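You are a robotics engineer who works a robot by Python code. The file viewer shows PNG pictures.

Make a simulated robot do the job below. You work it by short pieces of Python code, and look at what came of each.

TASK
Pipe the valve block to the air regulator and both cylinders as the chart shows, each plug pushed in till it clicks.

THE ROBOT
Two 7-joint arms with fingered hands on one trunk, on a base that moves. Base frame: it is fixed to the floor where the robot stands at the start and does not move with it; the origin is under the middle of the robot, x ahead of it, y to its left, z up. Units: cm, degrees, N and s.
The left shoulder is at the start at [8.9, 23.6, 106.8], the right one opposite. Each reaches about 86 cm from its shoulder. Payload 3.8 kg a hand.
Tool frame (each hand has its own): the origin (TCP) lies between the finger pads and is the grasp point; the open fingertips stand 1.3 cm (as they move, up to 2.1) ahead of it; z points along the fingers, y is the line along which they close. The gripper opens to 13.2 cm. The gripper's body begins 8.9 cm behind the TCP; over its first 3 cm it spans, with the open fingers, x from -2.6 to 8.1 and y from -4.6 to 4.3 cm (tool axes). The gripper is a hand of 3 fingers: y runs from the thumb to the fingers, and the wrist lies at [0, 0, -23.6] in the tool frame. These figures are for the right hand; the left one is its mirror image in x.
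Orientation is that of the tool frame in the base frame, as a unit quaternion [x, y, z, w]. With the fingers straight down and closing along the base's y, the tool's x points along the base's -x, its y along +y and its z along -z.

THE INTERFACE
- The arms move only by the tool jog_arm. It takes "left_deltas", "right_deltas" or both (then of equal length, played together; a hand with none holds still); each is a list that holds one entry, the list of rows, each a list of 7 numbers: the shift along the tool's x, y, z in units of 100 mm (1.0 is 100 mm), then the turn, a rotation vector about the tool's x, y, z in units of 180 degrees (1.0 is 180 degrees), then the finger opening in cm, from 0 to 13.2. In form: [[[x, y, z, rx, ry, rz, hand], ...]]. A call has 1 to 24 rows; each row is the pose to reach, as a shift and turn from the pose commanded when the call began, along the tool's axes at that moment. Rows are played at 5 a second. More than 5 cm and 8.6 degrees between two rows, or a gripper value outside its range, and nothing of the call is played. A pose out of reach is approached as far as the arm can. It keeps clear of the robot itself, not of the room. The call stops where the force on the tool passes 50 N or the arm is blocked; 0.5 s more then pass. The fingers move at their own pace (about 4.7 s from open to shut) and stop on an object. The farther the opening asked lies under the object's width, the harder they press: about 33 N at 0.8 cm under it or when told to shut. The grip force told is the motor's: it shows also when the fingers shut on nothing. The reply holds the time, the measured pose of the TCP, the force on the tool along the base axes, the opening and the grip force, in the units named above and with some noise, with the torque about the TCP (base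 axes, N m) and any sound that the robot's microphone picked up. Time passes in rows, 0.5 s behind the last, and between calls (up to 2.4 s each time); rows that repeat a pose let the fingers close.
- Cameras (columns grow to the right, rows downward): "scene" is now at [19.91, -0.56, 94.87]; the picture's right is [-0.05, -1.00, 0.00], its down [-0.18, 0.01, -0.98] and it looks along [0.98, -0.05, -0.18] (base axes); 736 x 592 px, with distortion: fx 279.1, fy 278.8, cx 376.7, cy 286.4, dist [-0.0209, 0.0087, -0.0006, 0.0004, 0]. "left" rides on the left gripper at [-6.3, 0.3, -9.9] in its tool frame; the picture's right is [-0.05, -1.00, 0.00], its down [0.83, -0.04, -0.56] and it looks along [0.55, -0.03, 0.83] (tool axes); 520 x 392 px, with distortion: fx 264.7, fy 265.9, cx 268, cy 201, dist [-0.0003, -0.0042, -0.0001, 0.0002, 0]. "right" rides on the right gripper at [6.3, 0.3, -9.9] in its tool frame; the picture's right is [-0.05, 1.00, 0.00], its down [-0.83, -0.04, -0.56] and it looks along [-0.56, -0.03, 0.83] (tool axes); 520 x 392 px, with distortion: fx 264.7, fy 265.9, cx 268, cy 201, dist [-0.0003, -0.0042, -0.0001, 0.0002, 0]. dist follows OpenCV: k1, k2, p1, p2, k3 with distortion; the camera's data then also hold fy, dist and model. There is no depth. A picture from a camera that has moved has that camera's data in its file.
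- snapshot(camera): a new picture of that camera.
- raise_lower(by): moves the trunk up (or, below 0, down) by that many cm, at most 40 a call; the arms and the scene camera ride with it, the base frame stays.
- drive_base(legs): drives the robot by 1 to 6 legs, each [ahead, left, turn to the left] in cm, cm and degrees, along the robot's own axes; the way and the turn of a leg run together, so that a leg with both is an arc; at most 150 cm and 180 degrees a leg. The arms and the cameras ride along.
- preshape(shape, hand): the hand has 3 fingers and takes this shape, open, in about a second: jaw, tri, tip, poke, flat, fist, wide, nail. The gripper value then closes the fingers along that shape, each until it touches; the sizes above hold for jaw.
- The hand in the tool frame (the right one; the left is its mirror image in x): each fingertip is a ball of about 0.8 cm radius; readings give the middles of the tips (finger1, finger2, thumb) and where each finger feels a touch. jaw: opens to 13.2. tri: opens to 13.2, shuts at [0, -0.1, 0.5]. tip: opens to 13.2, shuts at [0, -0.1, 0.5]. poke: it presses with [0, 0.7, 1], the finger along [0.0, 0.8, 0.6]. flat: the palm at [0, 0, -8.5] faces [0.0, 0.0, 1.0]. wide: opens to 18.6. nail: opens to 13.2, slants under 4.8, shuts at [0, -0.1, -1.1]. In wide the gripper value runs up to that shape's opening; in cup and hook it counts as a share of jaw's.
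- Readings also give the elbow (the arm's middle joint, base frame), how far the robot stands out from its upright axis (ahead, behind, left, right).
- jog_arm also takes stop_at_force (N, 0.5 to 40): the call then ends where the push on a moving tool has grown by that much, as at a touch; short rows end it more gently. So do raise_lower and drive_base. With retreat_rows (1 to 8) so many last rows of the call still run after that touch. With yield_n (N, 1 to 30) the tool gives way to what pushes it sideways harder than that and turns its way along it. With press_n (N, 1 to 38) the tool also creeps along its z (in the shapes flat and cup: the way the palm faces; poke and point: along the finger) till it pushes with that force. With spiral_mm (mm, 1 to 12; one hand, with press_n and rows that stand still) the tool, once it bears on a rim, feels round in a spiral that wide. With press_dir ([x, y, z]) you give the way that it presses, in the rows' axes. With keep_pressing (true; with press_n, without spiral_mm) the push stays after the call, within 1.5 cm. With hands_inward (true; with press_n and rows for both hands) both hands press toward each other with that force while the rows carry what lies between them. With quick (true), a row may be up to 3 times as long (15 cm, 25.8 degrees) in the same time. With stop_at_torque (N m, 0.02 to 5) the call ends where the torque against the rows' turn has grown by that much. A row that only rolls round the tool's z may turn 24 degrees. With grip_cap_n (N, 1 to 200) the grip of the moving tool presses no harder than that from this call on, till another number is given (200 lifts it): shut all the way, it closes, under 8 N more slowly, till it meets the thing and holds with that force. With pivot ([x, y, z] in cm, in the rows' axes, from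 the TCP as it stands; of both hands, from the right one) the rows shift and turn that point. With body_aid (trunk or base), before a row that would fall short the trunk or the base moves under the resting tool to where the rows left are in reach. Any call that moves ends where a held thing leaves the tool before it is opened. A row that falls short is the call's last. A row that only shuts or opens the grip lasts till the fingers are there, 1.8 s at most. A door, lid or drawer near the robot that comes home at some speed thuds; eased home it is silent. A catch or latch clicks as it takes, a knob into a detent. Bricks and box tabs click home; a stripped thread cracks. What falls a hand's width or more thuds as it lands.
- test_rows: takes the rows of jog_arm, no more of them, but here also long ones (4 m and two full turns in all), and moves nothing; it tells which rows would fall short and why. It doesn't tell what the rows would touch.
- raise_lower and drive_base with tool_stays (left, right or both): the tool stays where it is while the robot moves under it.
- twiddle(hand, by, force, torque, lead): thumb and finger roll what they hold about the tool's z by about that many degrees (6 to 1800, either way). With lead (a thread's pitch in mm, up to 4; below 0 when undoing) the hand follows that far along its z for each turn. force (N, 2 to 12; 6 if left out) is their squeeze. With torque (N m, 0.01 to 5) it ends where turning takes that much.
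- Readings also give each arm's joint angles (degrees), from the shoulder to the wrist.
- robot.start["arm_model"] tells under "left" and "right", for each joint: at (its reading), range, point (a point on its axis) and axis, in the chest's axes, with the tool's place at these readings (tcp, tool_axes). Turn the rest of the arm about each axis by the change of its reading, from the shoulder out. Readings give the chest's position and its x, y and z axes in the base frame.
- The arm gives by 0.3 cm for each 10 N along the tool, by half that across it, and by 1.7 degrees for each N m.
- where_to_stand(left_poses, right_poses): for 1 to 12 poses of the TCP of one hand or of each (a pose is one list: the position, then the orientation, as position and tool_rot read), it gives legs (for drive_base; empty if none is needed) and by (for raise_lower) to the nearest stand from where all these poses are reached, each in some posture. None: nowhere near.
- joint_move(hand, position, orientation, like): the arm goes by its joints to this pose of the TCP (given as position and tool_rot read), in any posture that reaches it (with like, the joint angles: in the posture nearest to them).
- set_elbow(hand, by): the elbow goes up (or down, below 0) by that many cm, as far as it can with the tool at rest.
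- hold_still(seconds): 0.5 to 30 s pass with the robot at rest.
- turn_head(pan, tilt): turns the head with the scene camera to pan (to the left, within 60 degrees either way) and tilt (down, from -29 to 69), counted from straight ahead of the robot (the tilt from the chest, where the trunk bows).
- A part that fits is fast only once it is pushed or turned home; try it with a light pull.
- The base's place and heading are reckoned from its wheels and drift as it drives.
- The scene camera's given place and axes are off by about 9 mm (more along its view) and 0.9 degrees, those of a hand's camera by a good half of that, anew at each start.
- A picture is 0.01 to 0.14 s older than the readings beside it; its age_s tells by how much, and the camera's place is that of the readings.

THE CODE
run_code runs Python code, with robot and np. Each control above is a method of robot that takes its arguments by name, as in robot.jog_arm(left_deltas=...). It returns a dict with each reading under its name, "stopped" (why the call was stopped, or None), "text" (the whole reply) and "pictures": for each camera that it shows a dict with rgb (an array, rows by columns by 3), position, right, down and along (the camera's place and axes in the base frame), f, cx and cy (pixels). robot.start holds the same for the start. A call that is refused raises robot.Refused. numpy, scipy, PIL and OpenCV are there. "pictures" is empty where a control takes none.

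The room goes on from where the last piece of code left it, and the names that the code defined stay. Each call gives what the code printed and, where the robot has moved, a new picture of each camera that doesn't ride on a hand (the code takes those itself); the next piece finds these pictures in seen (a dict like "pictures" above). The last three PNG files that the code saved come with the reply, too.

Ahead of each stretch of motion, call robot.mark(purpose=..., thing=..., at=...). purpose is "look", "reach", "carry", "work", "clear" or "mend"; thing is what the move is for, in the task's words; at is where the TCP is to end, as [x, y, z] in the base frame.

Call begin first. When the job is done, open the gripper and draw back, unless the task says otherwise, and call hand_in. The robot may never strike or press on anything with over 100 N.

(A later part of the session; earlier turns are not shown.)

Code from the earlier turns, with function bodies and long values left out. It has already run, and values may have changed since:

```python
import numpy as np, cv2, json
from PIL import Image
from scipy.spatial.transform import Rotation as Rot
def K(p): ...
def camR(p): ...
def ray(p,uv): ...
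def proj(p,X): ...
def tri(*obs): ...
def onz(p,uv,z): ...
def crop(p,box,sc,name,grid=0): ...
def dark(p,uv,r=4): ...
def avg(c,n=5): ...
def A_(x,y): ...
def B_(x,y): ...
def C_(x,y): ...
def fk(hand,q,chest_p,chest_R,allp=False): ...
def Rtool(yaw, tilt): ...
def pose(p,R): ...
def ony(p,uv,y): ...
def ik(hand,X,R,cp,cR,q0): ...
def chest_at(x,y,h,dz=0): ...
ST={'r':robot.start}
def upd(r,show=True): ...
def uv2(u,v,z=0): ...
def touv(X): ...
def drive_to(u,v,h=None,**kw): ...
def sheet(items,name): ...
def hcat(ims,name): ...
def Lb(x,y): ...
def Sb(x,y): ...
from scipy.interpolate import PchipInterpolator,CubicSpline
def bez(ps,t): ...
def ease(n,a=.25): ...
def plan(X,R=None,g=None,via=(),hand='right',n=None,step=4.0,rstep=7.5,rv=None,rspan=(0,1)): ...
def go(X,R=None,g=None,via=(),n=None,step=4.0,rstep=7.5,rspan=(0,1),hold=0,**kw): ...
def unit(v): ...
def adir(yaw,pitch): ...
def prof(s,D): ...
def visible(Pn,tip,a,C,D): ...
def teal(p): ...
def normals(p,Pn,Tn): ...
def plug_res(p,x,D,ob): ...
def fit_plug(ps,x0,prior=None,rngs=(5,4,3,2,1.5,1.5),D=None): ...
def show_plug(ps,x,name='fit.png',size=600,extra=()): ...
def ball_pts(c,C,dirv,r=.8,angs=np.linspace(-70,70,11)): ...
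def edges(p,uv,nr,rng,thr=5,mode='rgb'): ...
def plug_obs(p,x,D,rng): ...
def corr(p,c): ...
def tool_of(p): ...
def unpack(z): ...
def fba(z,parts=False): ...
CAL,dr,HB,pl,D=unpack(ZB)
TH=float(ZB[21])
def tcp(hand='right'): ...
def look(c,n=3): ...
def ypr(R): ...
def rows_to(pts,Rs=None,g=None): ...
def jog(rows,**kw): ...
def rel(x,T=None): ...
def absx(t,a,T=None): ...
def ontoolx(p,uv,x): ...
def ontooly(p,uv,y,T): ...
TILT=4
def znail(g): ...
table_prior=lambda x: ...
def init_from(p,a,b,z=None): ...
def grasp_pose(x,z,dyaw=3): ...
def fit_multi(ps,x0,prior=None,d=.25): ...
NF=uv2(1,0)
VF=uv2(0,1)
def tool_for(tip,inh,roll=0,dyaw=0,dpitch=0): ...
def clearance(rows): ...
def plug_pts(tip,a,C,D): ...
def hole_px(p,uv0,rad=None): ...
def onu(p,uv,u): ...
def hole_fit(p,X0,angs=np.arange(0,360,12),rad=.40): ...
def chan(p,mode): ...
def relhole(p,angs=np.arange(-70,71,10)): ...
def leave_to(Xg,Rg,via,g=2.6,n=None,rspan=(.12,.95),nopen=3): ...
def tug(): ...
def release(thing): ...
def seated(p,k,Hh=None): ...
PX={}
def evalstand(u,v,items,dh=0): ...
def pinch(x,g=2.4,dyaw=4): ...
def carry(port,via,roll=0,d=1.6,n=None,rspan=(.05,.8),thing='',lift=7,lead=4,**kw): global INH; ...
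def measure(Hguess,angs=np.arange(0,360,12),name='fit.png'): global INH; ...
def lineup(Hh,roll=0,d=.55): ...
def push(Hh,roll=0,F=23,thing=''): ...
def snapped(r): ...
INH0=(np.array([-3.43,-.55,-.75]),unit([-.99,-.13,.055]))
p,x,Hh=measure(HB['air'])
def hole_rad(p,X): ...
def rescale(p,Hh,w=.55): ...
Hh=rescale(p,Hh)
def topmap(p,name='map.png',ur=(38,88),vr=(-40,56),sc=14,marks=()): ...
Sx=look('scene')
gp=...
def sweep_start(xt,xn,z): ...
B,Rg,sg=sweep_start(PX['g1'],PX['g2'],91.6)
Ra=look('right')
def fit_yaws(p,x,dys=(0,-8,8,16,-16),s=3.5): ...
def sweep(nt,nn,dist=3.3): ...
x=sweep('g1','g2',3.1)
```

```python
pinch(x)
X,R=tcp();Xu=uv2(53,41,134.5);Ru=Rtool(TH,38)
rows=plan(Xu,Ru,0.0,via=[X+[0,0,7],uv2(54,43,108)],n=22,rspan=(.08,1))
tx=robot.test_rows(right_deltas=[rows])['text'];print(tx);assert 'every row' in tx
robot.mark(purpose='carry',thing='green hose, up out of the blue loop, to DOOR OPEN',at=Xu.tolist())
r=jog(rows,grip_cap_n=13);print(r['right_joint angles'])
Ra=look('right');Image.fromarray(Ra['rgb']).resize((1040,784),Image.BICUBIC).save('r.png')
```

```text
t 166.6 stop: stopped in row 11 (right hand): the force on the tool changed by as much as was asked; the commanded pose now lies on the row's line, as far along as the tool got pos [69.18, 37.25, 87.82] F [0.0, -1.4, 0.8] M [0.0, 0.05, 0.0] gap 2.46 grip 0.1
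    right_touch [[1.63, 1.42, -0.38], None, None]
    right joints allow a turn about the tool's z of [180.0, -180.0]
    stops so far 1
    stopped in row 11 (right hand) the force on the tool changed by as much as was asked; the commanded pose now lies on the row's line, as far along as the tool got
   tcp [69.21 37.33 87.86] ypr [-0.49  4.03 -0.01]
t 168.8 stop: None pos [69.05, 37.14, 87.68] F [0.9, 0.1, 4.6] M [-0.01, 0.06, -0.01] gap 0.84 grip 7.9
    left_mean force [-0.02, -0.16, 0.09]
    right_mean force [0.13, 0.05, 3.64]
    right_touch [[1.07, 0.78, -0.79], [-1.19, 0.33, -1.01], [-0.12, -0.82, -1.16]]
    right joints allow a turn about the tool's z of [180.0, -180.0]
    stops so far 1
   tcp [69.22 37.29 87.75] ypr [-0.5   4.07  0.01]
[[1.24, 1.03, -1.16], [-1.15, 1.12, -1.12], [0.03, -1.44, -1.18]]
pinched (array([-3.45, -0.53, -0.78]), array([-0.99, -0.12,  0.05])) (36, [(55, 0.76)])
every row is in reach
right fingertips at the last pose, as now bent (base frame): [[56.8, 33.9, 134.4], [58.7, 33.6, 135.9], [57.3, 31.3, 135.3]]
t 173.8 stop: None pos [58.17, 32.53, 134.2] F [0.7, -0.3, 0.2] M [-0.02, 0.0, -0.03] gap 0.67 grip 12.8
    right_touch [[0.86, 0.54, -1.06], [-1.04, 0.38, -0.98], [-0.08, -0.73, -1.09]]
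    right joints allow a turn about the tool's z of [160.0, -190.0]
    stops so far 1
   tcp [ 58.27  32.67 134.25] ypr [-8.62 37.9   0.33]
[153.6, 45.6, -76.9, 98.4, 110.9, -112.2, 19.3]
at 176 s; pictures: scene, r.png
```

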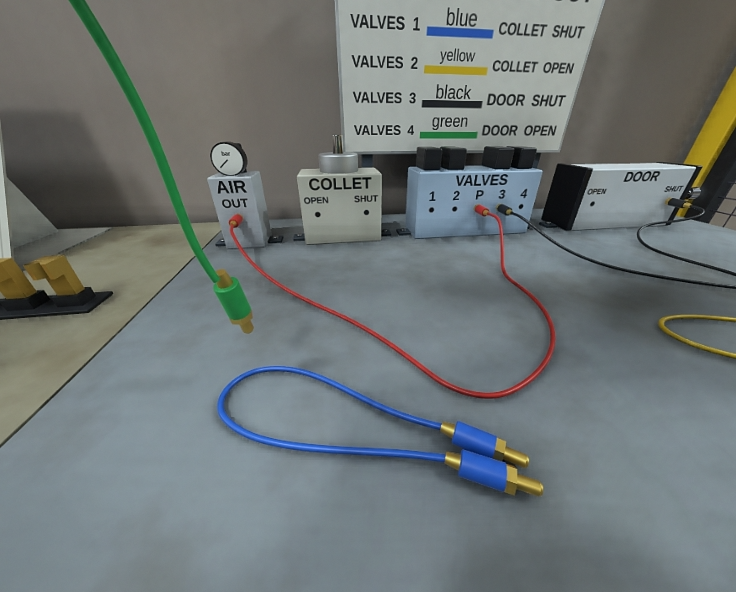

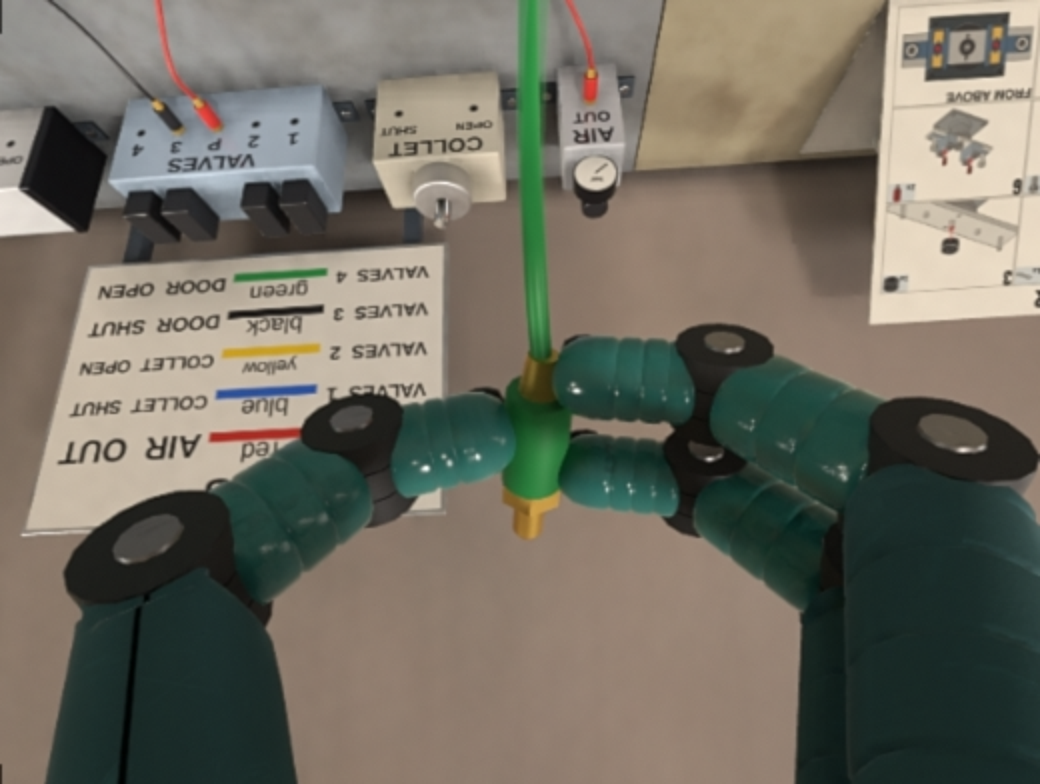

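```python
Sx=look('scene',1);Sy=look('scene',1);print('moving',np.abs(Sx['rgb'].astype(int)-Sy['rgb'])[250:340,200:270].mean())
o,d1=ray(Sx,(249,333));o,d2=ray(Sx,(220,274));best=None
for r1 in (13,15,17,19):
    t=o+d1*r1;b=d2@(t-o);r2=b-np.sqrt(max(b*b-(r1*r1-5.1**2),0));a=unit(t-(o+d2*r2))
    x,e=fit_multi([Sx],np.r_[t,np.degrees(np.arctan2(a[1],a[0])),np.degrees(np.arcsin(a[2]))]);print(touv(x),x[3:]-[TH,0],e)
    if best is None or e[0]>best[1][0]:best=(x,e)
xh=best[0];show_plug([Sx],xh);print(touv(xh[:3]-tcp()[0]))
its={f'{u},{v},{yw}':(uv2(u,v,87.8),Rtool(TH+yw,4)) for u,v in [(64,4),(65,17)] for yw in (90,110,125,140)}
evalstand(19.85,29.6,its,26.8)
```

```text
moving 12.007619047619048
numpy/_core/fromnumeric.py:3860: RuntimeWarning: Mean of empty slice.
  return _methods._mean(a, axis=axis, dtype=dtype,
numpy/_core/_methods.py:144: RuntimeWarning: invalid value encountered in scalar divide
  ret = ret.dtype.type(ret / rcount)
[51.07 37.47 96.4 ] [ 35.02 -65.97] (7, [(15, 0.94)])
[53.52 37.43 96.74] [ 21.25 -34.91] (5, [(11, 0.17)])
[52.04 38.23 95.24] [ 10.21 -66.74] (1, [(1, 0.0)])
[53.46 37.77 94.12] [  3.38 -73.41] (1, [(1, 0.0)])
[ -1.71  -3.49 -37.85]
19.85 29.6 26.8 64,4,90:114/129/-124/0.0 64,4,110:114/128/-145/0.0 64,4,125:113/128/-160/0.0 64,4,140:112/128/-172/0.6 65,17,90:93/128/-100/0.0 65,17,110:92/127/-121/0.0 65,17,125:92/126/-137/0.0 65,17,140:91/125/-152/0.0
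at 180 s; pictures: fit.png
```

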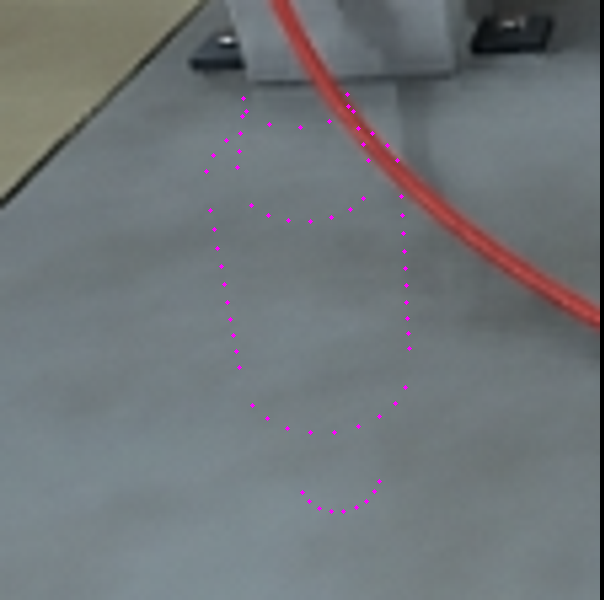

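```python
fr=[Sx,Sy];ts=[]
for i in range(6):
    q=robot.snapshot(camera='scene');fr.append(corr(q['pictures']['scene'],CAL['scene']));ts.append(q.get('time'))
print(ts)
Image.fromarray(np.vstack([np.hstack([f['rgb'][150:592,0:450] for f in fr[i:i+4]]) for i in (0,4)])).save('a.png')
```

```text
[None, None, None, None, None, None]
at 184 s; pictures: a.png
```

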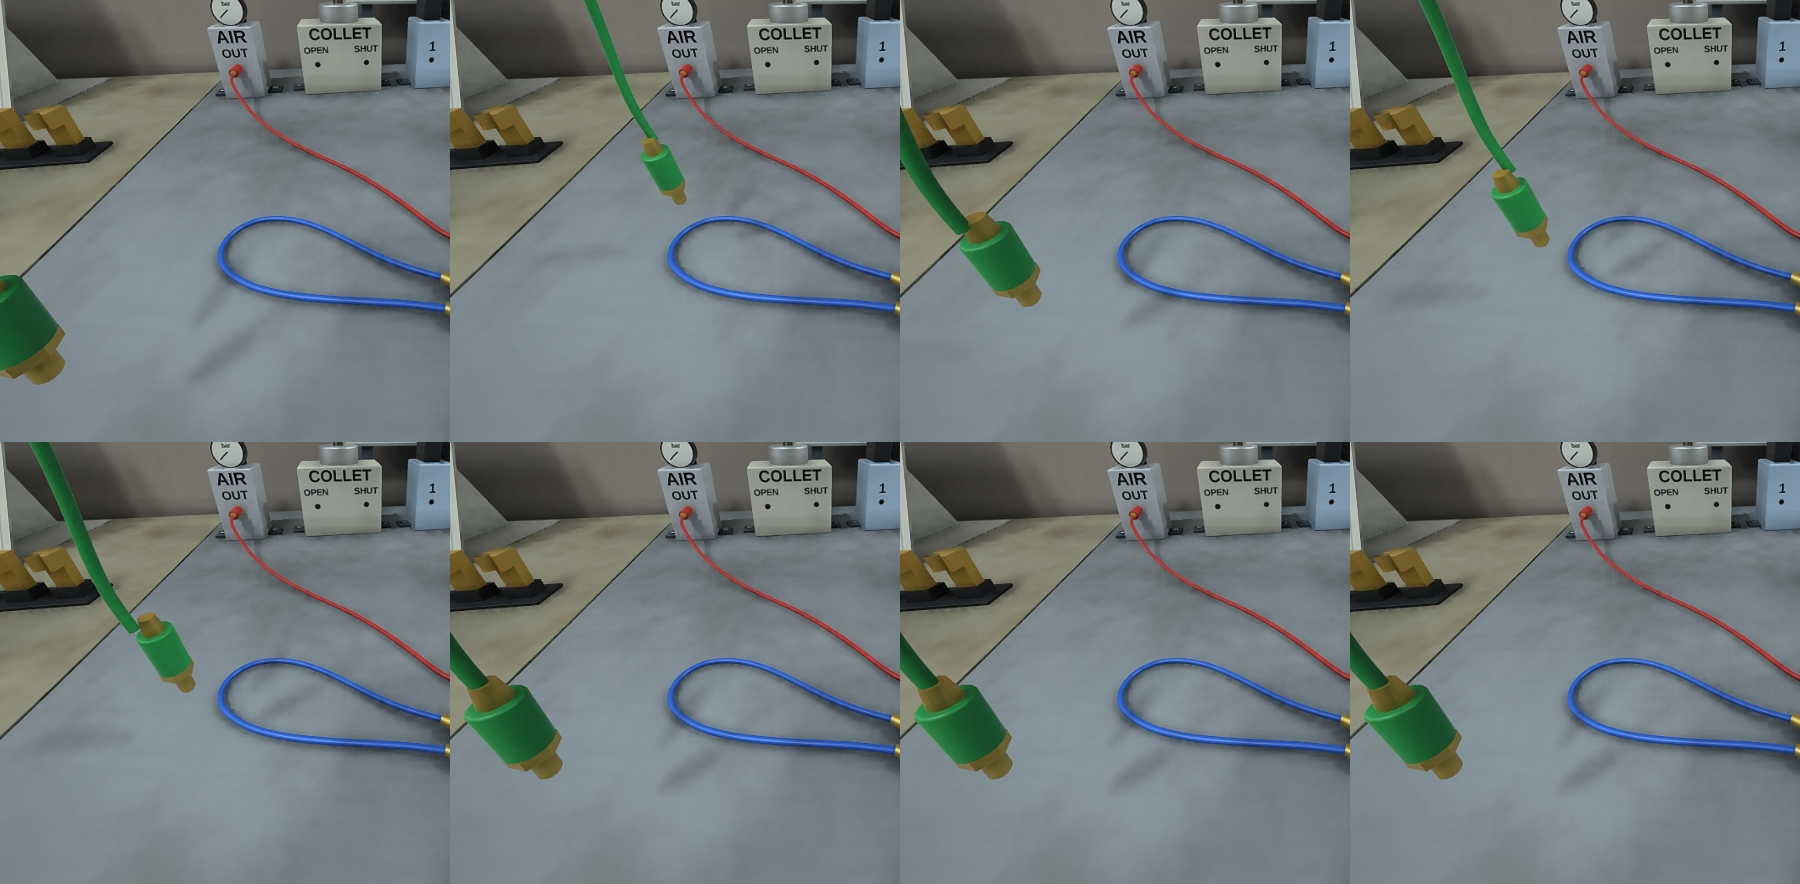

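```python
X,R=tcp();Xu=uv2(68,7.5,125.0);Ru=Rtool(TH,32)
rows=plan(Xu,Ru,0.0,via=[uv2(66,14,135),uv2(68,8,135),uv2(68,8,132)],n=24)
tx=robot.test_rows(right_deltas=[rows])['text'];print(tx);assert 'every row' in tx
robot.mark(purpose='carry',thing='green hose plug to DOOR OPEN',at=Xu.tolist())
r=jog(rows);print(r['right_joint angles'])
Sx=look('scene',1);topmap(Sx)
```

```text
every row is in reach
right fingertips at the last pose, as now bent (base frame): [[66.9, -1.6, 125.5], [68.9, -1.9, 126.8], [67.5, -4.1, 126.2]]
t 188.8 stop: None pos [68.39, -2.9, 125.26] F [-0.3, -0.5, -0.4] M [0.01, -0.01, 0.0] gap 0.67 grip 13.3
    right_touch [[0.92, 0.55, -1.02], [-1.13, 0.4, -0.94], [-0.13, -0.77, -1.07]]
    right joints allow a turn about the tool's z of [190.0, -140.0]
    stops so far 1
   tcp [ 68.5   -2.77 125.13] ypr [-8.42 32.25 -0.28]
[147.2, 113.3, -88.5, 125.9, 99.9, -107.6, -24.9]
at 190 s; pictures: scene, map.png
```

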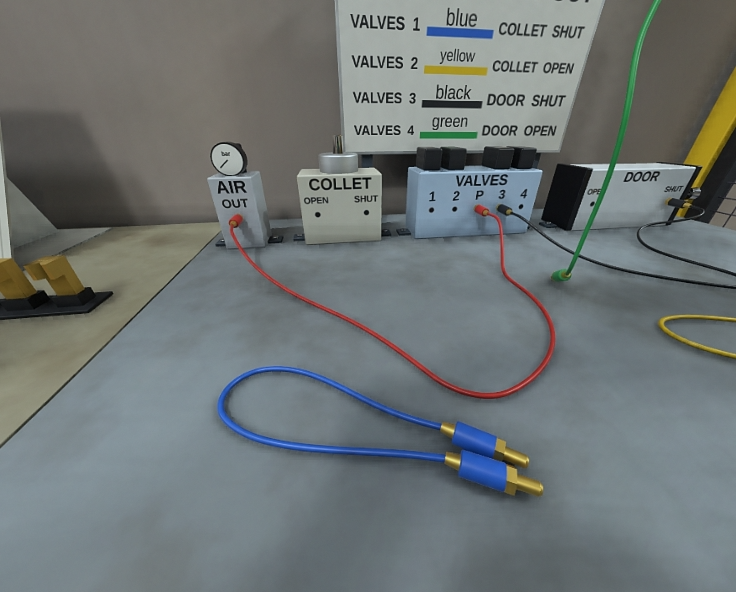

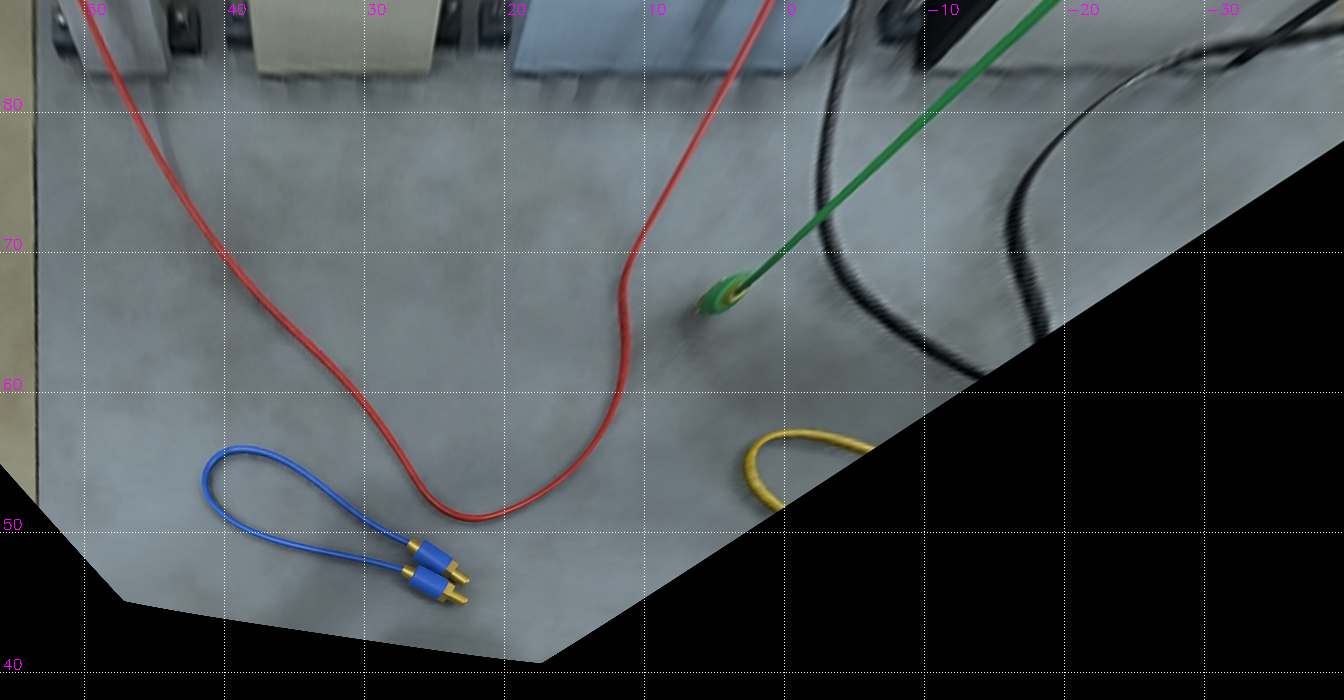

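```python
def spline_rows(wps,Rend,n,g=None,rspan=(0,1),a=.2):
    X,R=tcp();W=np.array([X,*wps]);t=np.r_[0,np.cumsum(np.linalg.norm(np.diff(W,axis=0),axis=1))];cs=CubicSpline(t,W,bc_type='natural')
    w=Rot.from_matrix(R.T@Rend).as_rotvec();es=ease(n,a)
    return rows_to([cs(e*t[-1]) for e in es],[R@Rot.from_rotvec(w*np.clip((e-rspan[0])/(rspan[1]-rspan[0]),0,1)).as_matrix() for e in es],g)
Xp,Rp=tool_for(HB['dopen']-1.4*NF,INH0,0)
rows=spline_rows([uv2(67,-4,125),uv2(66,-13,119),uv2(66,-20,108),uv2(69,-19,98),uv2(74,-14,93.6),Xp],Rp,24,0.0,rspan=(.15,.9))
tx=robot.test_rows(right_deltas=[rows])['text'];print(tx,clearance(rows)[:,3:].min(0));assert 'every row' in tx
robot.mark(purpose='carry',thing='green hose plug to DOOR OPEN',at=Xp.tolist())
r=jog(rows);INH=INH0
p,x,Hh=measure(HB['dopen']);Hh=rescale(p,Hh)
Sx=look('scene',1);topmap(Sx)
```

```text
right hand would fall short: row 13, 14, 15, 16 (row 13: joint 2 at its end (1 is at the shoulder); short by 3.2 cm and 2.0 degrees; another posture of the arm reaches the last pose; with body_aid the robot looks for a place from which the rows are in reach)
right fingertips at the last pose, as now bent (base frame): [[74.0, -23.4, 93.3], [76.4, -23.5, 93.4], [75.1, -25.8, 93.4]] [2.13 4.4 ]
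Traceback (most recent call last):
  File "code62", line 8, in <module>
    tx=robot.test_rows(right_deltas=[rows])['text'];print(tx,clearance(rows)[:,3:].min(0));assert 'every row' in tx
                                                                                                  ^^^^^^^^^^^^^^^^^
AssertionError
at 193 s; pictures: scene
```

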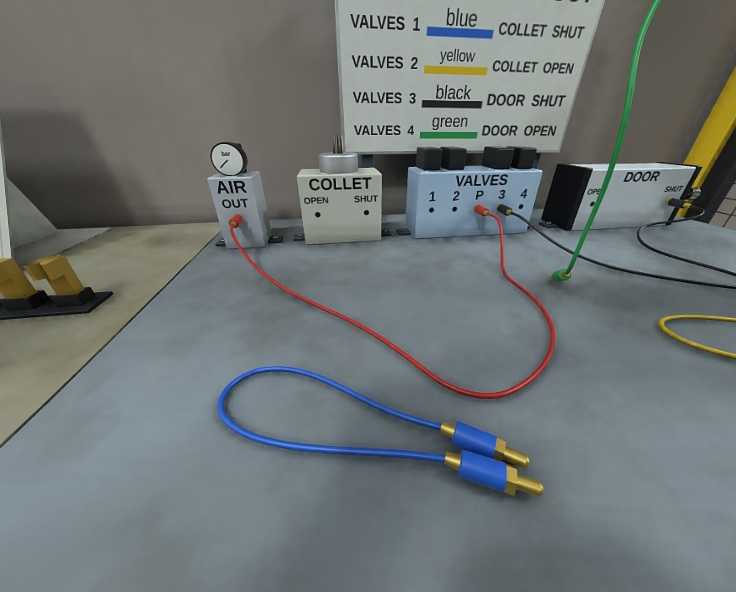

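```python
for wps,rs in [([uv2(67,-4,125),uv2(67,-12,119),uv2(68,-17,108),uv2(70,-17,98),uv2(74.5,-14,93.6),Xp],(.1,.65)),
               ([uv2(68,-4,125),uv2(69,-11,119),uv2(69,-16,108),uv2(71,-16,98),uv2(75,-13.7,93.6),Xp],(.1,.65)),
               ([uv2(69,-4,125),uv2(70,-10,119),uv2(71,-14,108),uv2(72,-15,98),uv2(75,-13.5,93.6),Xp],(.1,.6))]:
    rows=spline_rows(wps,Rp,24,0.0,rspan=rs)
    tx=robot.test_rows(right_deltas=[rows])['text'];print(tx.split('\n')[0],clearance(rows)[:,3:].min(0))
    if 'every row' in tx:break
assert 'every row' in tx
robot.mark(purpose='carry',thing='green hose plug to DOOR OPEN',at=Xp.tolist())
r=jog(rows);INH=INH0;print(r['right_joint angles'])
p,x,Hh=measure(HB['dopen']);Hh=rescale(p,Hh)
Sx=look('scene',1);topmap(Sx)
```

```text
every row is in reach [2.13 4.4 ]
t 198.5 stop: None pos [75.3, -24.45, 92.16] F [0.3, -0.2, 0.2] M [-0.03, 0.01, 0.01] gap 0.67 grip 13.2
    right_touch [[0.93, 0.46, -1.14], [-1.01, 0.38, -1.02], [-0.08, -0.7, -1.09]]
    right joints allow a turn about the tool's z of [250.0, -80.0]
    stops so far 1
   tcp [ 75.33 -24.42  92.25] ypr [-1.3   3.1   0.17]
[105.6, 112.2, -121.9, 87.2, 109.1, -63.0, -83.1]
tip [ 81.48 -13.13  93.26] yaw,pitch [-0.48 -0.52] (36, [(47, 0.6)]) (array([-3.36, -0.57, -0.83]), array([-0.99, -0.13,  0.06])) 
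hole [ 83.29 -13.05  93.15] 0.08 d [ 1.81  0.08 -0.11]
k 0.9814 hole [ 83.17 -13.05  93.24] d [ 1.69  0.07 -0.03]
at 199 s; pictures: scene, fit.png, map.png
```

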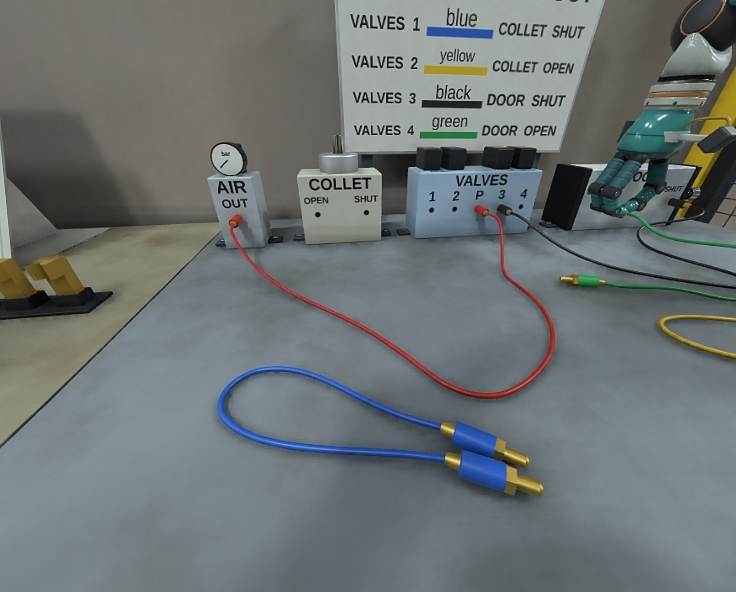

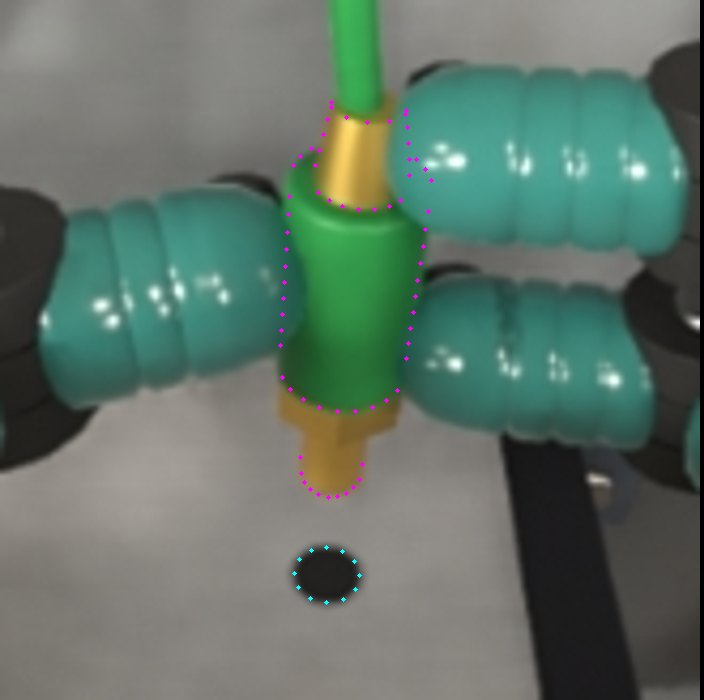

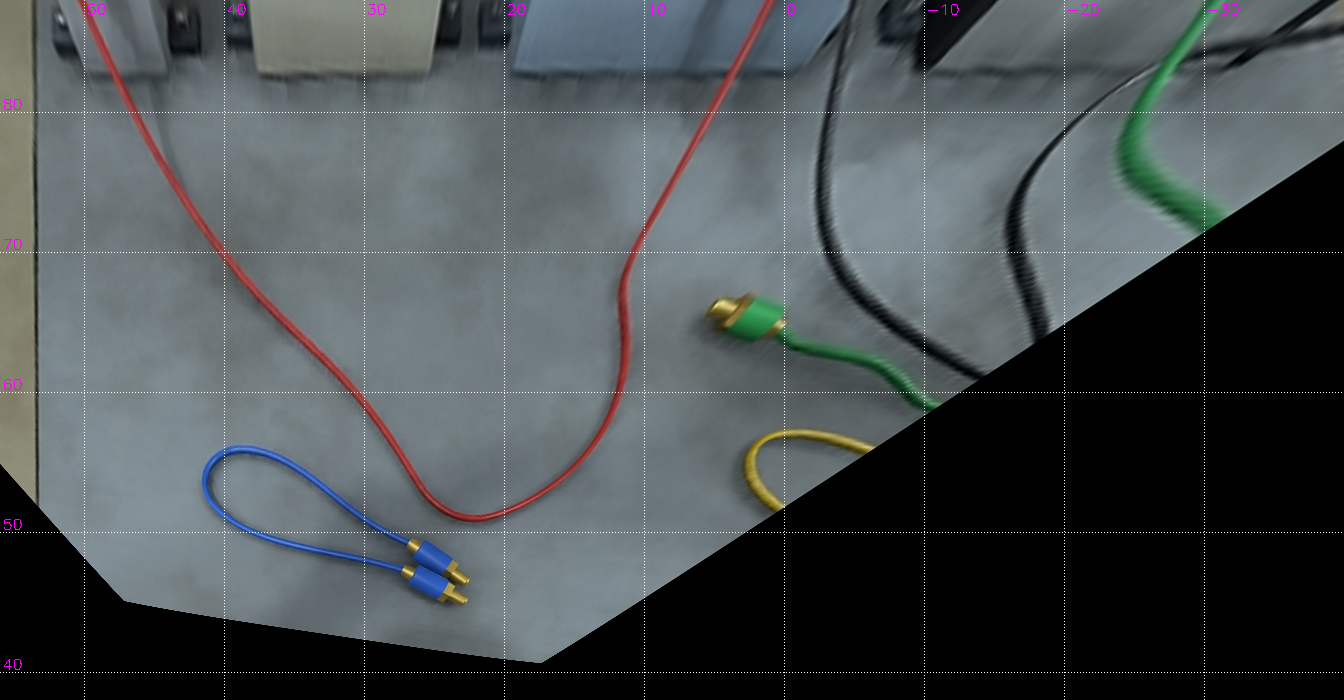

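```python
def push(Hh,roll=0,F=23,thing=''):
    X,R=tcp();tip=absx(*INH)[:3];d=(Hh-tip)@NF
    ds=min(.45,max(d-.1,.25));X1,R1=tool_for(Hh-ds*NF,INH,roll);n=max(2,int(np.ceil((d-ds)/.33)))
    fs=np.arange(1,n+1)/n;w=Rot.from_matrix(R.T@R1).as_rotvec()
    pts=[X+(X1-X)*f for f in fs]+[X1+NF*s for s in np.linspace(.2,ds+1.32+1.85,18)]
    Rs=[R@Rot.from_rotvec(w*f).as_matrix() for f in fs]+[R1]*18
    robot.mark(purpose='work',thing=thing,at=(X1+(ds+1.5)*NF).tolist())
    r=jog(rows_to(pts,Rs),stop_at_force=F)
    print('tip rel hole',touv(absx(*INH)[:3]-Hh),'F',touv(r['right_wrist_force']),r['right_fingertips'])
    q=look('right');sheet([(q,(150,130,390,320),4)],'b.png');return r
def tug():
    X,R=tcp();pre=max(0,-np.array(ST['r']['right_wrist_force'])@NF)
    r=jog(rows_to([X-NF*s for s in np.arange(.14,.75+pre*.05,.14)]),stop_at_force=5)
    print('tug moved',touv(tcp()[0]-X),'F',touv(r['right_wrist_force']))
    return bool(r['stopped']) or np.array(r['right_wrist_force'])@NF>2.5
r=push(Hh,0,thing='green hose plug into DOOR OPEN')
if snapped(r):print('holds',tug())
```

```text
t 203.5 stop: stopped in row 22 (right hand): the force on the tool changed by as much as was asked; the commanded pose now lies on the row's line, as far along as the tool got pos [78.56, -25.07, 92.07] F [-7.1, 1.2, 1.4] M [-0.03, -0.07, 0.05] gap 0.67 grip 12.4
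    right_touch [[0.77, 0.61, -1.1], [-1.07, 0.45, -1.04], [-0.12, -0.75, -1.13]]
    right joints allow a turn about the tool's z of [260.0, -80.0]
    heard snap
    stops so far 1
    stopped in row 22 (right hand) the force on the tool changed by as much as was asked; the commanded pose now lies on the row's line, as far along as the tool got
   tcp [ 78.7  -24.88  92.04] ypr [-0.63  3.39 -0.18]
tip rel hole [ 1.71  0.02 -0.17] F [-7.2   0.13  1.4 ] [[1.22, 1.12, -1.12], [-1.24, 1.05, -1.12], [0.04, -1.36, -1.25]]
t 205.2 stop: stopped in row 6 (right hand): the force on the tool changed by as much as was asked; the commanded pose now lies on the row's line, as far along as the tool got pos [78.51, -24.88, 92.1] F [1.2, -0.8, 0.4] M [0.0, 0.02, 0.01] gap 0.66 grip 13.0
    right_touch [[0.9, 0.51, -1.13], [-1.15, 0.42, -1.07], [-0.1, -0.67, -1.12]]
    right joints allow a turn about the tool's z of [260.0, -80.0]
    stops so far 1
    stopped in row 6 (right hand) the force on the tool changed by as much as was asked; the commanded pose now lies on the row's line, as far along as the tool got
   tcp [ 78.69 -24.88  92.21] ypr [-0.62  3.55 -0.1 ]
tug moved [-0.01 -0.01  0.17] F [ 1.31 -0.61  0.4 ]
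holds True
at 205 s; pictures: scene, b.png
```

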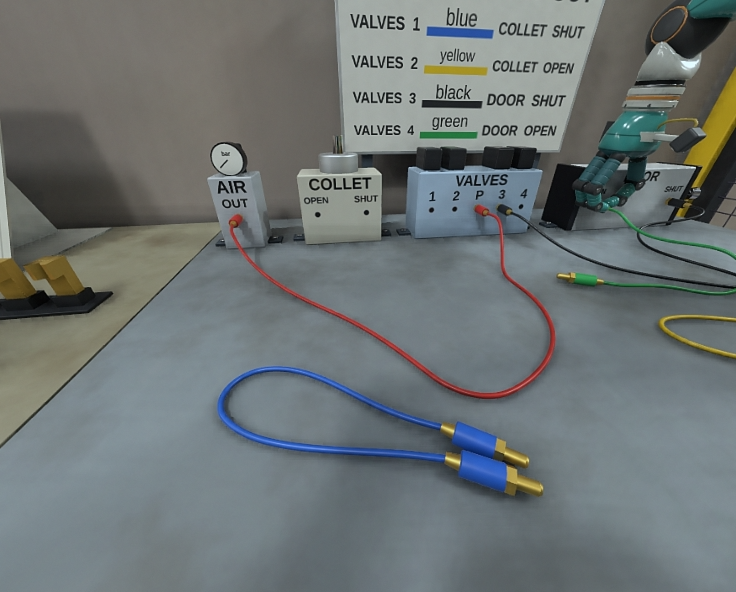

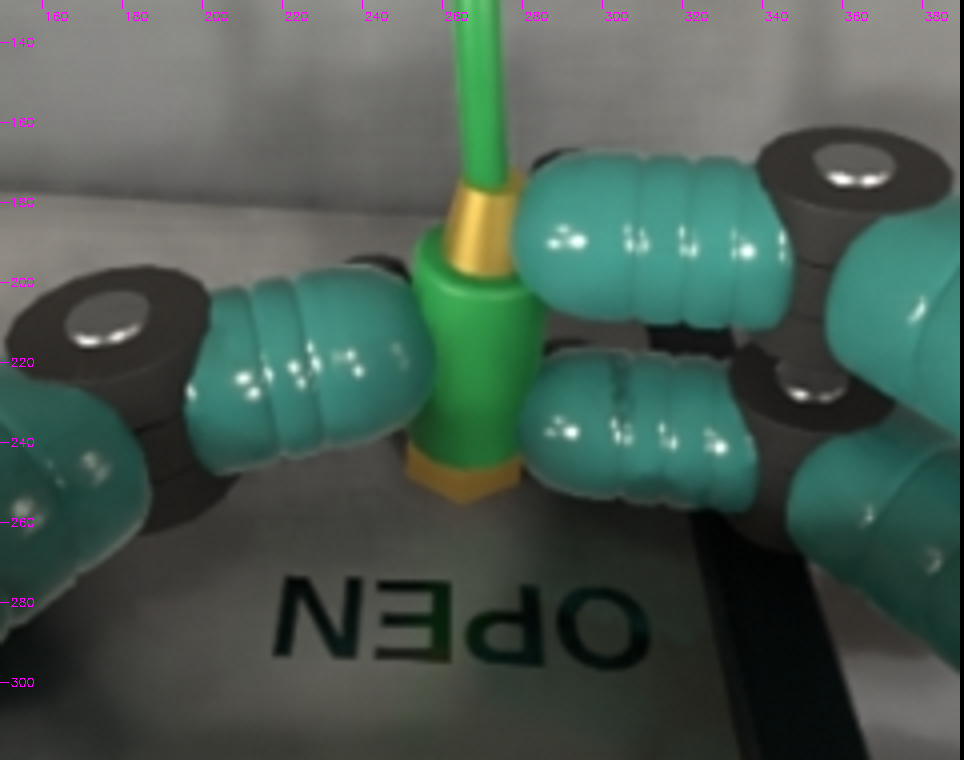

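```python
release('green hose plug in DOOR OPEN');seated(look('right'),'dopen',Hh)
Sx=look('scene');x,e=fit_multi([Sx],init_from(Sx,(556,275),(603,282)),table_prior);print(touv(x),x[3]-TH,e);PX['g2']=x
Xg,Rg=grasp_pose(x,92,4)
robot.mark(purpose='reach',thing='second green hose plug',at=Xg.tolist())
r=jog(leave_to(Xg,Rg,[uv2(72,-7,101),Xg+[0,0,6]],n=14)[1:])
Ra=look('right');x,e=fit_multi([Ra],PX['g2'],table_prior);print(touv(x),e,rel(x));show_plug([Ra],x)
X,R=tcp();Xg,Rg=grasp_pose(x,87.8,4)
def footprint(p,Xg,Rg,name='r.png'):
    im=np.array(Image.fromarray(p['rgb']).resize((1040,784),Image.BICUBIC))
    for poly in ([(-.95,-1.3),(.95,-1.3),(.95,-5.3),(-.95,-5.3)],[(-2.05,1.3),(2.05,1.3),(2.05,5.2),(-2.05,5.2)]):
        q=proj(p,[(Xg+Rg@np.array([a,b,-.6])) for a,b in poly]);cv2.polylines(im,[((q+.5)*2).astype(np.int32)],True,(255,0,255),1)
    Image.fromarray(im).save(name)
footprint(Ra,Xg,Rg)
```

```text
t 206.3 stop: None pos [78.46, -24.89, 92.1] F [0.4, 0.4, -0.1] M [-0.01, 0.01, -0.01] gap 2.56 grip 0.0
    left_mean force [0.13, -0.13, 0.12]
    right_mean force [0.66, -0.11, 0.06]
    right joints allow a turn about the tool's z of [260.0, -80.0]
    stops so far 1
   tcp [ 78.63 -24.89  92.21] ypr [-0.64  3.54 -0.13]
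dopen tip-hole [ 1.73 -0.02 -0.1 ] [-0.39  0.61] (36, [(57, 0.57)])
[66.65  5.42 88.73] 64.33740859478587 (40, [(59, 0.51)])
15 clear [2.4  4.18] every row is in reach
t 209.5 stop: None pos [64.62, -7.29, 91.94] F [-0.2, -0.8, -0.8] M [0.01, -0.02, -0.01] gap 2.57 grip 0.0
    right joints allow a turn about the tool's z of [270.0, -60.0]
    stops so far 1
   tcp [64.57 -7.21 91.96] ypr [59.9   4.21 -0.09]
[66.42  5.85 88.76] (52, [(72, 0.48)]) (array([-3.47, -0.14,  3.46]), array([-0.99, -0.11,  0.05]))
at 210 s; pictures: scene, fit.png, r.png
```

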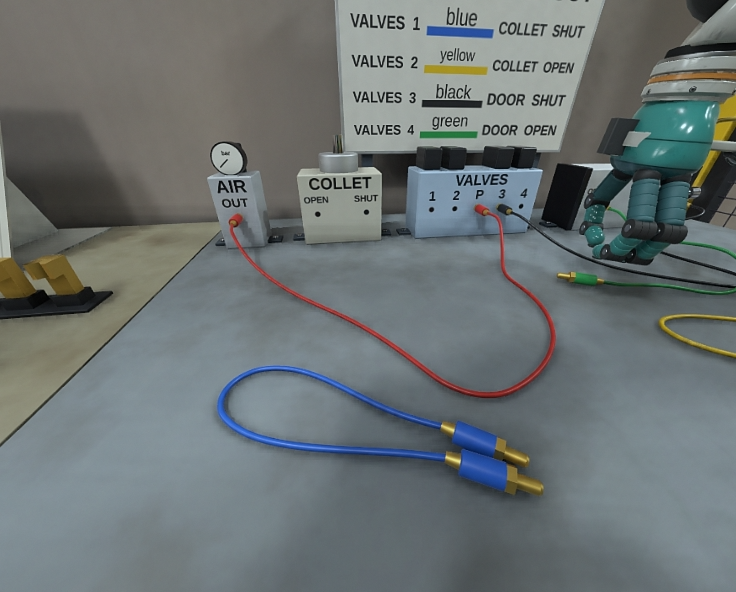

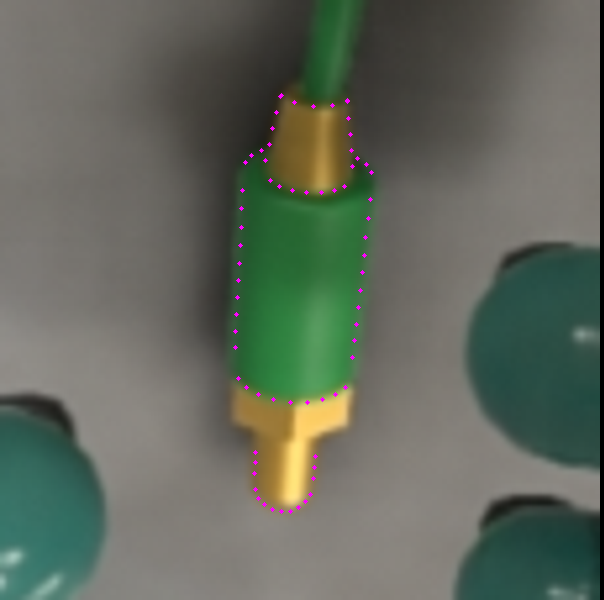

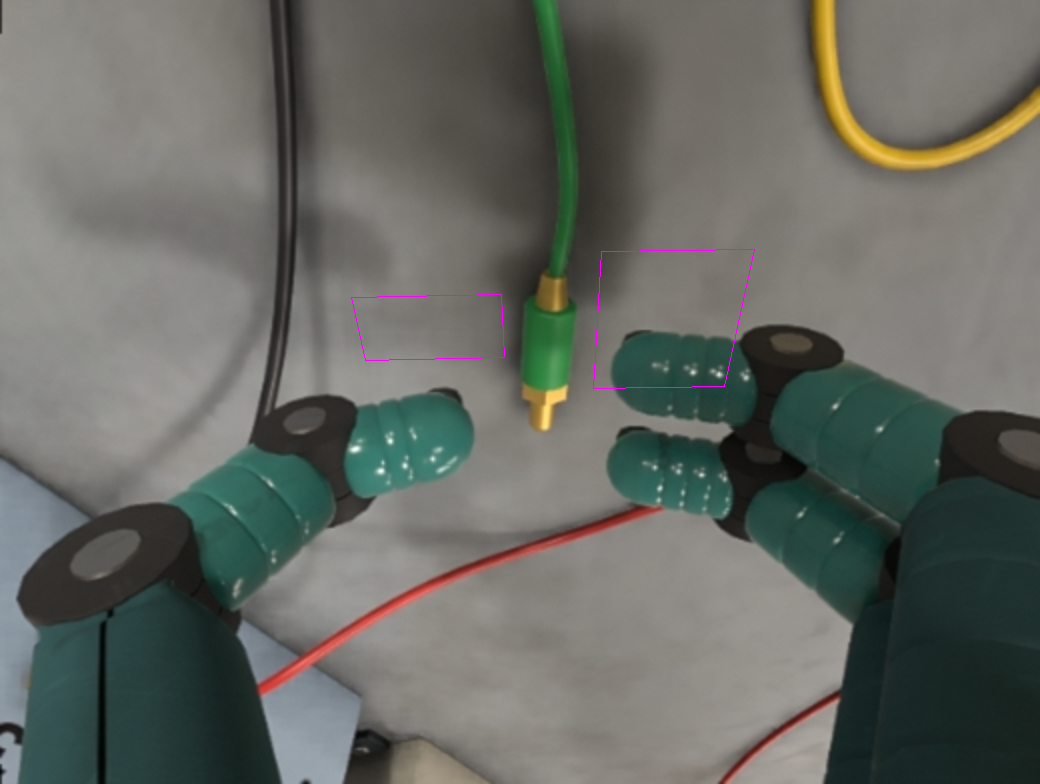

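```python
pinch(x)
carry(HB['4'],[uv2(68,1,98)],roll=23,d=1.3,thing='green hose plug to VALVES 4',lead=3,n=14,rspan=(.1,.85))
p,x,Hh=measure(HB['4']);Hh=rescale(p,Hh)
```

```text
t 213.2 stop: stopped in row 15 (right hand): the force on the tool changed by as much as was asked; the commanded pose now lies on the row's line, as far along as the tool got pos [64.42, -6.93, 87.77] F [-1.0, -0.4, 1.6] M [0.01, 0.03, -0.01] gap 2.6 grip 0.2
    right_touch [[1.62, 1.67, -0.26], None, None]
    right joints allow a turn about the tool's z of [270.0, -70.0]
    stops so far 1
    stopped in row 15 (right hand) the force on the tool changed by as much as was asked; the commanded pose now lies on the row's line, as far along as the tool got
   tcp [64.44 -6.8  87.73] ypr [57.43  3.58 -0.1 ]
t 215.4 stop: None pos [64.44, -6.88, 87.72] F [-0.5, 0.3, 3.3] M [0.0, 0.09, -0.02] gap 0.82 grip 8.2
    left_mean force [-0.47, -0.05, -0.12]
    right_mean force [-0.66, -0.03, 3.81]
    right_touch [[1.01, 0.76, -0.81], [-1.14, 0.41, -0.96], [-0.13, -0.86, -1.08]]
    right joints allow a turn about the tool's z of [270.0, -70.0]
    stops so far 1
   tcp [64.53 -6.83 87.67] ypr [57.41  3.76 -0.2 ]
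[[1.22, 1.16, -1.15], [-1.14, 0.98, -1.11], [0.03, -1.44, -1.24]]
pinched (array([-3.39, -0.55, -0.89]), array([-0.99, -0.12,  0.04])) (38, [(58, 0.76)])
15 [2.03 0.76] every row is in reach
t 218.9 stop: None pos [77.58, -10.33, 92.21] F [-0.1, -0.2, -0.6] M [-0.04, -0.03, -0.02] gap 0.65 grip 12.8
    right_touch [[0.9, 0.54, -1.13], [-1.14, 0.34, -1.08], [-0.1, -0.81, -1.07]]
    right joints allow a turn about the tool's z of [260.0, -80.0]
    stops so far 1
   tcp [ 77.68 -10.17  92.06] ypr [-2.87  5.99 22.97]
[[1.14, 1.01, -1.04], [-1.14, 0.98, -1.11], [0.03, -1.44, -1.24]]
tip [81.67  0.93 93.01] yaw,pitch [-0.29  0.65] (38, [(49, 0.6)]) (array([-3.35, -0.56, -0.9 ]), array([-0.99, -0.13,  0.04])) 
hole [83.    0.9  93.15] 0.1 d [ 1.34 -0.02  0.14]
k 1.0165 hole [83.11  0.94 93.08] d [1.44 0.01 0.07]
at 219 s; pictures: scene, fit.png
```

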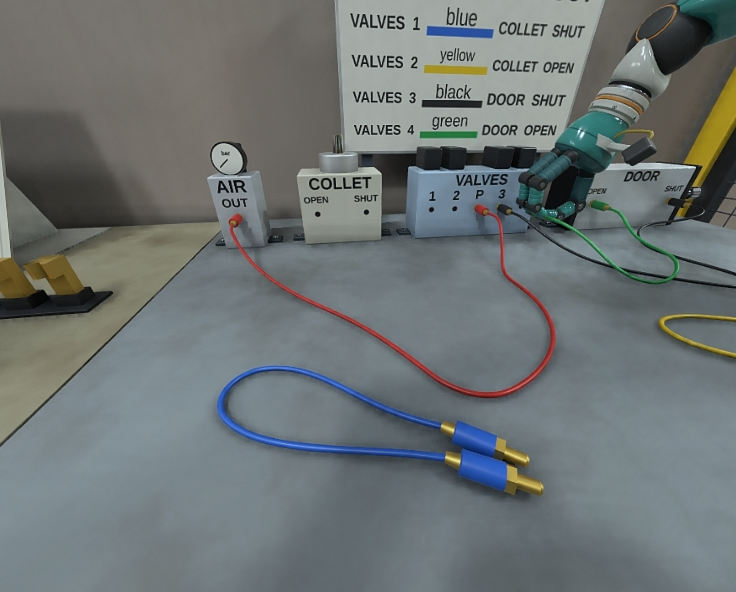

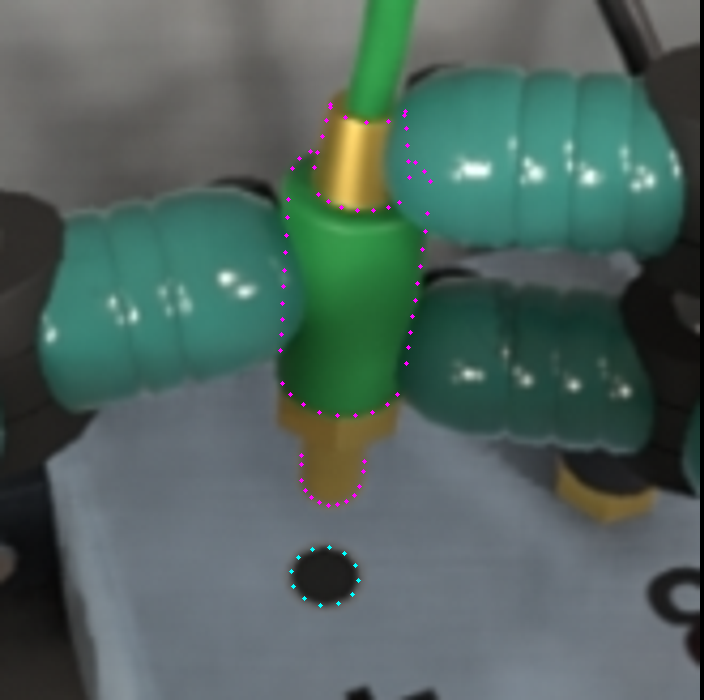

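```python
r=push(Hh,23,thing='green hose plug into VALVES 4')
if snapped(r):print('holds',tug())
```

```text
t 223.6 stop: stopped in row 21 (right hand): the force on the tool changed by as much as was asked; the commanded pose now lies on the row's line, as far along as the tool got pos [80.59, -10.76, 92.11] F [-7.5, -0.7, 1.2] M [-0.02, -0.06, -0.01] gap 0.66 grip 13.1
    right_touch [[0.79, 0.65, -1.12], [-1.04, 0.41, -1.11], [-0.03, -0.72, -1.1]]
    right joints allow a turn about the tool's z of [270.0, -80.0]
    heard snap
    stops so far 1
    stopped in row 21 (right hand) the force on the tool changed by as much as was asked; the commanded pose now lies on the row's line, as far along as the tool got
   tcp [ 80.72 -10.57  92.15] ypr [-2.09  4.6  23.16]
tip rel hole [ 1.65  0.08 -0.07] F [-7.31 -1.8   1.2 ] [[1.14, 1.01, -1.04], [-1.14, 0.98, -1.11], [0.03, -1.31, -1.12]]
t 225.4 stop: stopped in row 6 (right hand): the force on the tool changed by as much as was asked; the commanded pose now lies on the row's line, as far along as the tool got pos [80.54, -10.77, 92.09] F [1.7, -1.1, -0.3] M [0.01, 0.01, 0.01] gap 0.6 grip 13.1
    right_touch [[0.85, 0.54, -1.06], [-1.13, 0.42, -0.95], [-0.09, -0.73, -1.12]]
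    right joints allow a turn about the tool's z of [270.0, -80.0]
    stops so far 1
    stopped in row 6 (right hand) the force on the tool changed by as much as was asked; the commanded pose now lies on the row's line, as far along as the tool got
   tcp [ 80.7  -10.64  92.23] ypr [-2.76  5.24 23.09]
tug moved [-0.   -0.07  0.08] F [ 1.84 -0.84 -0.3 ]
holds True
at 225 s; pictures: scene, b.png
```

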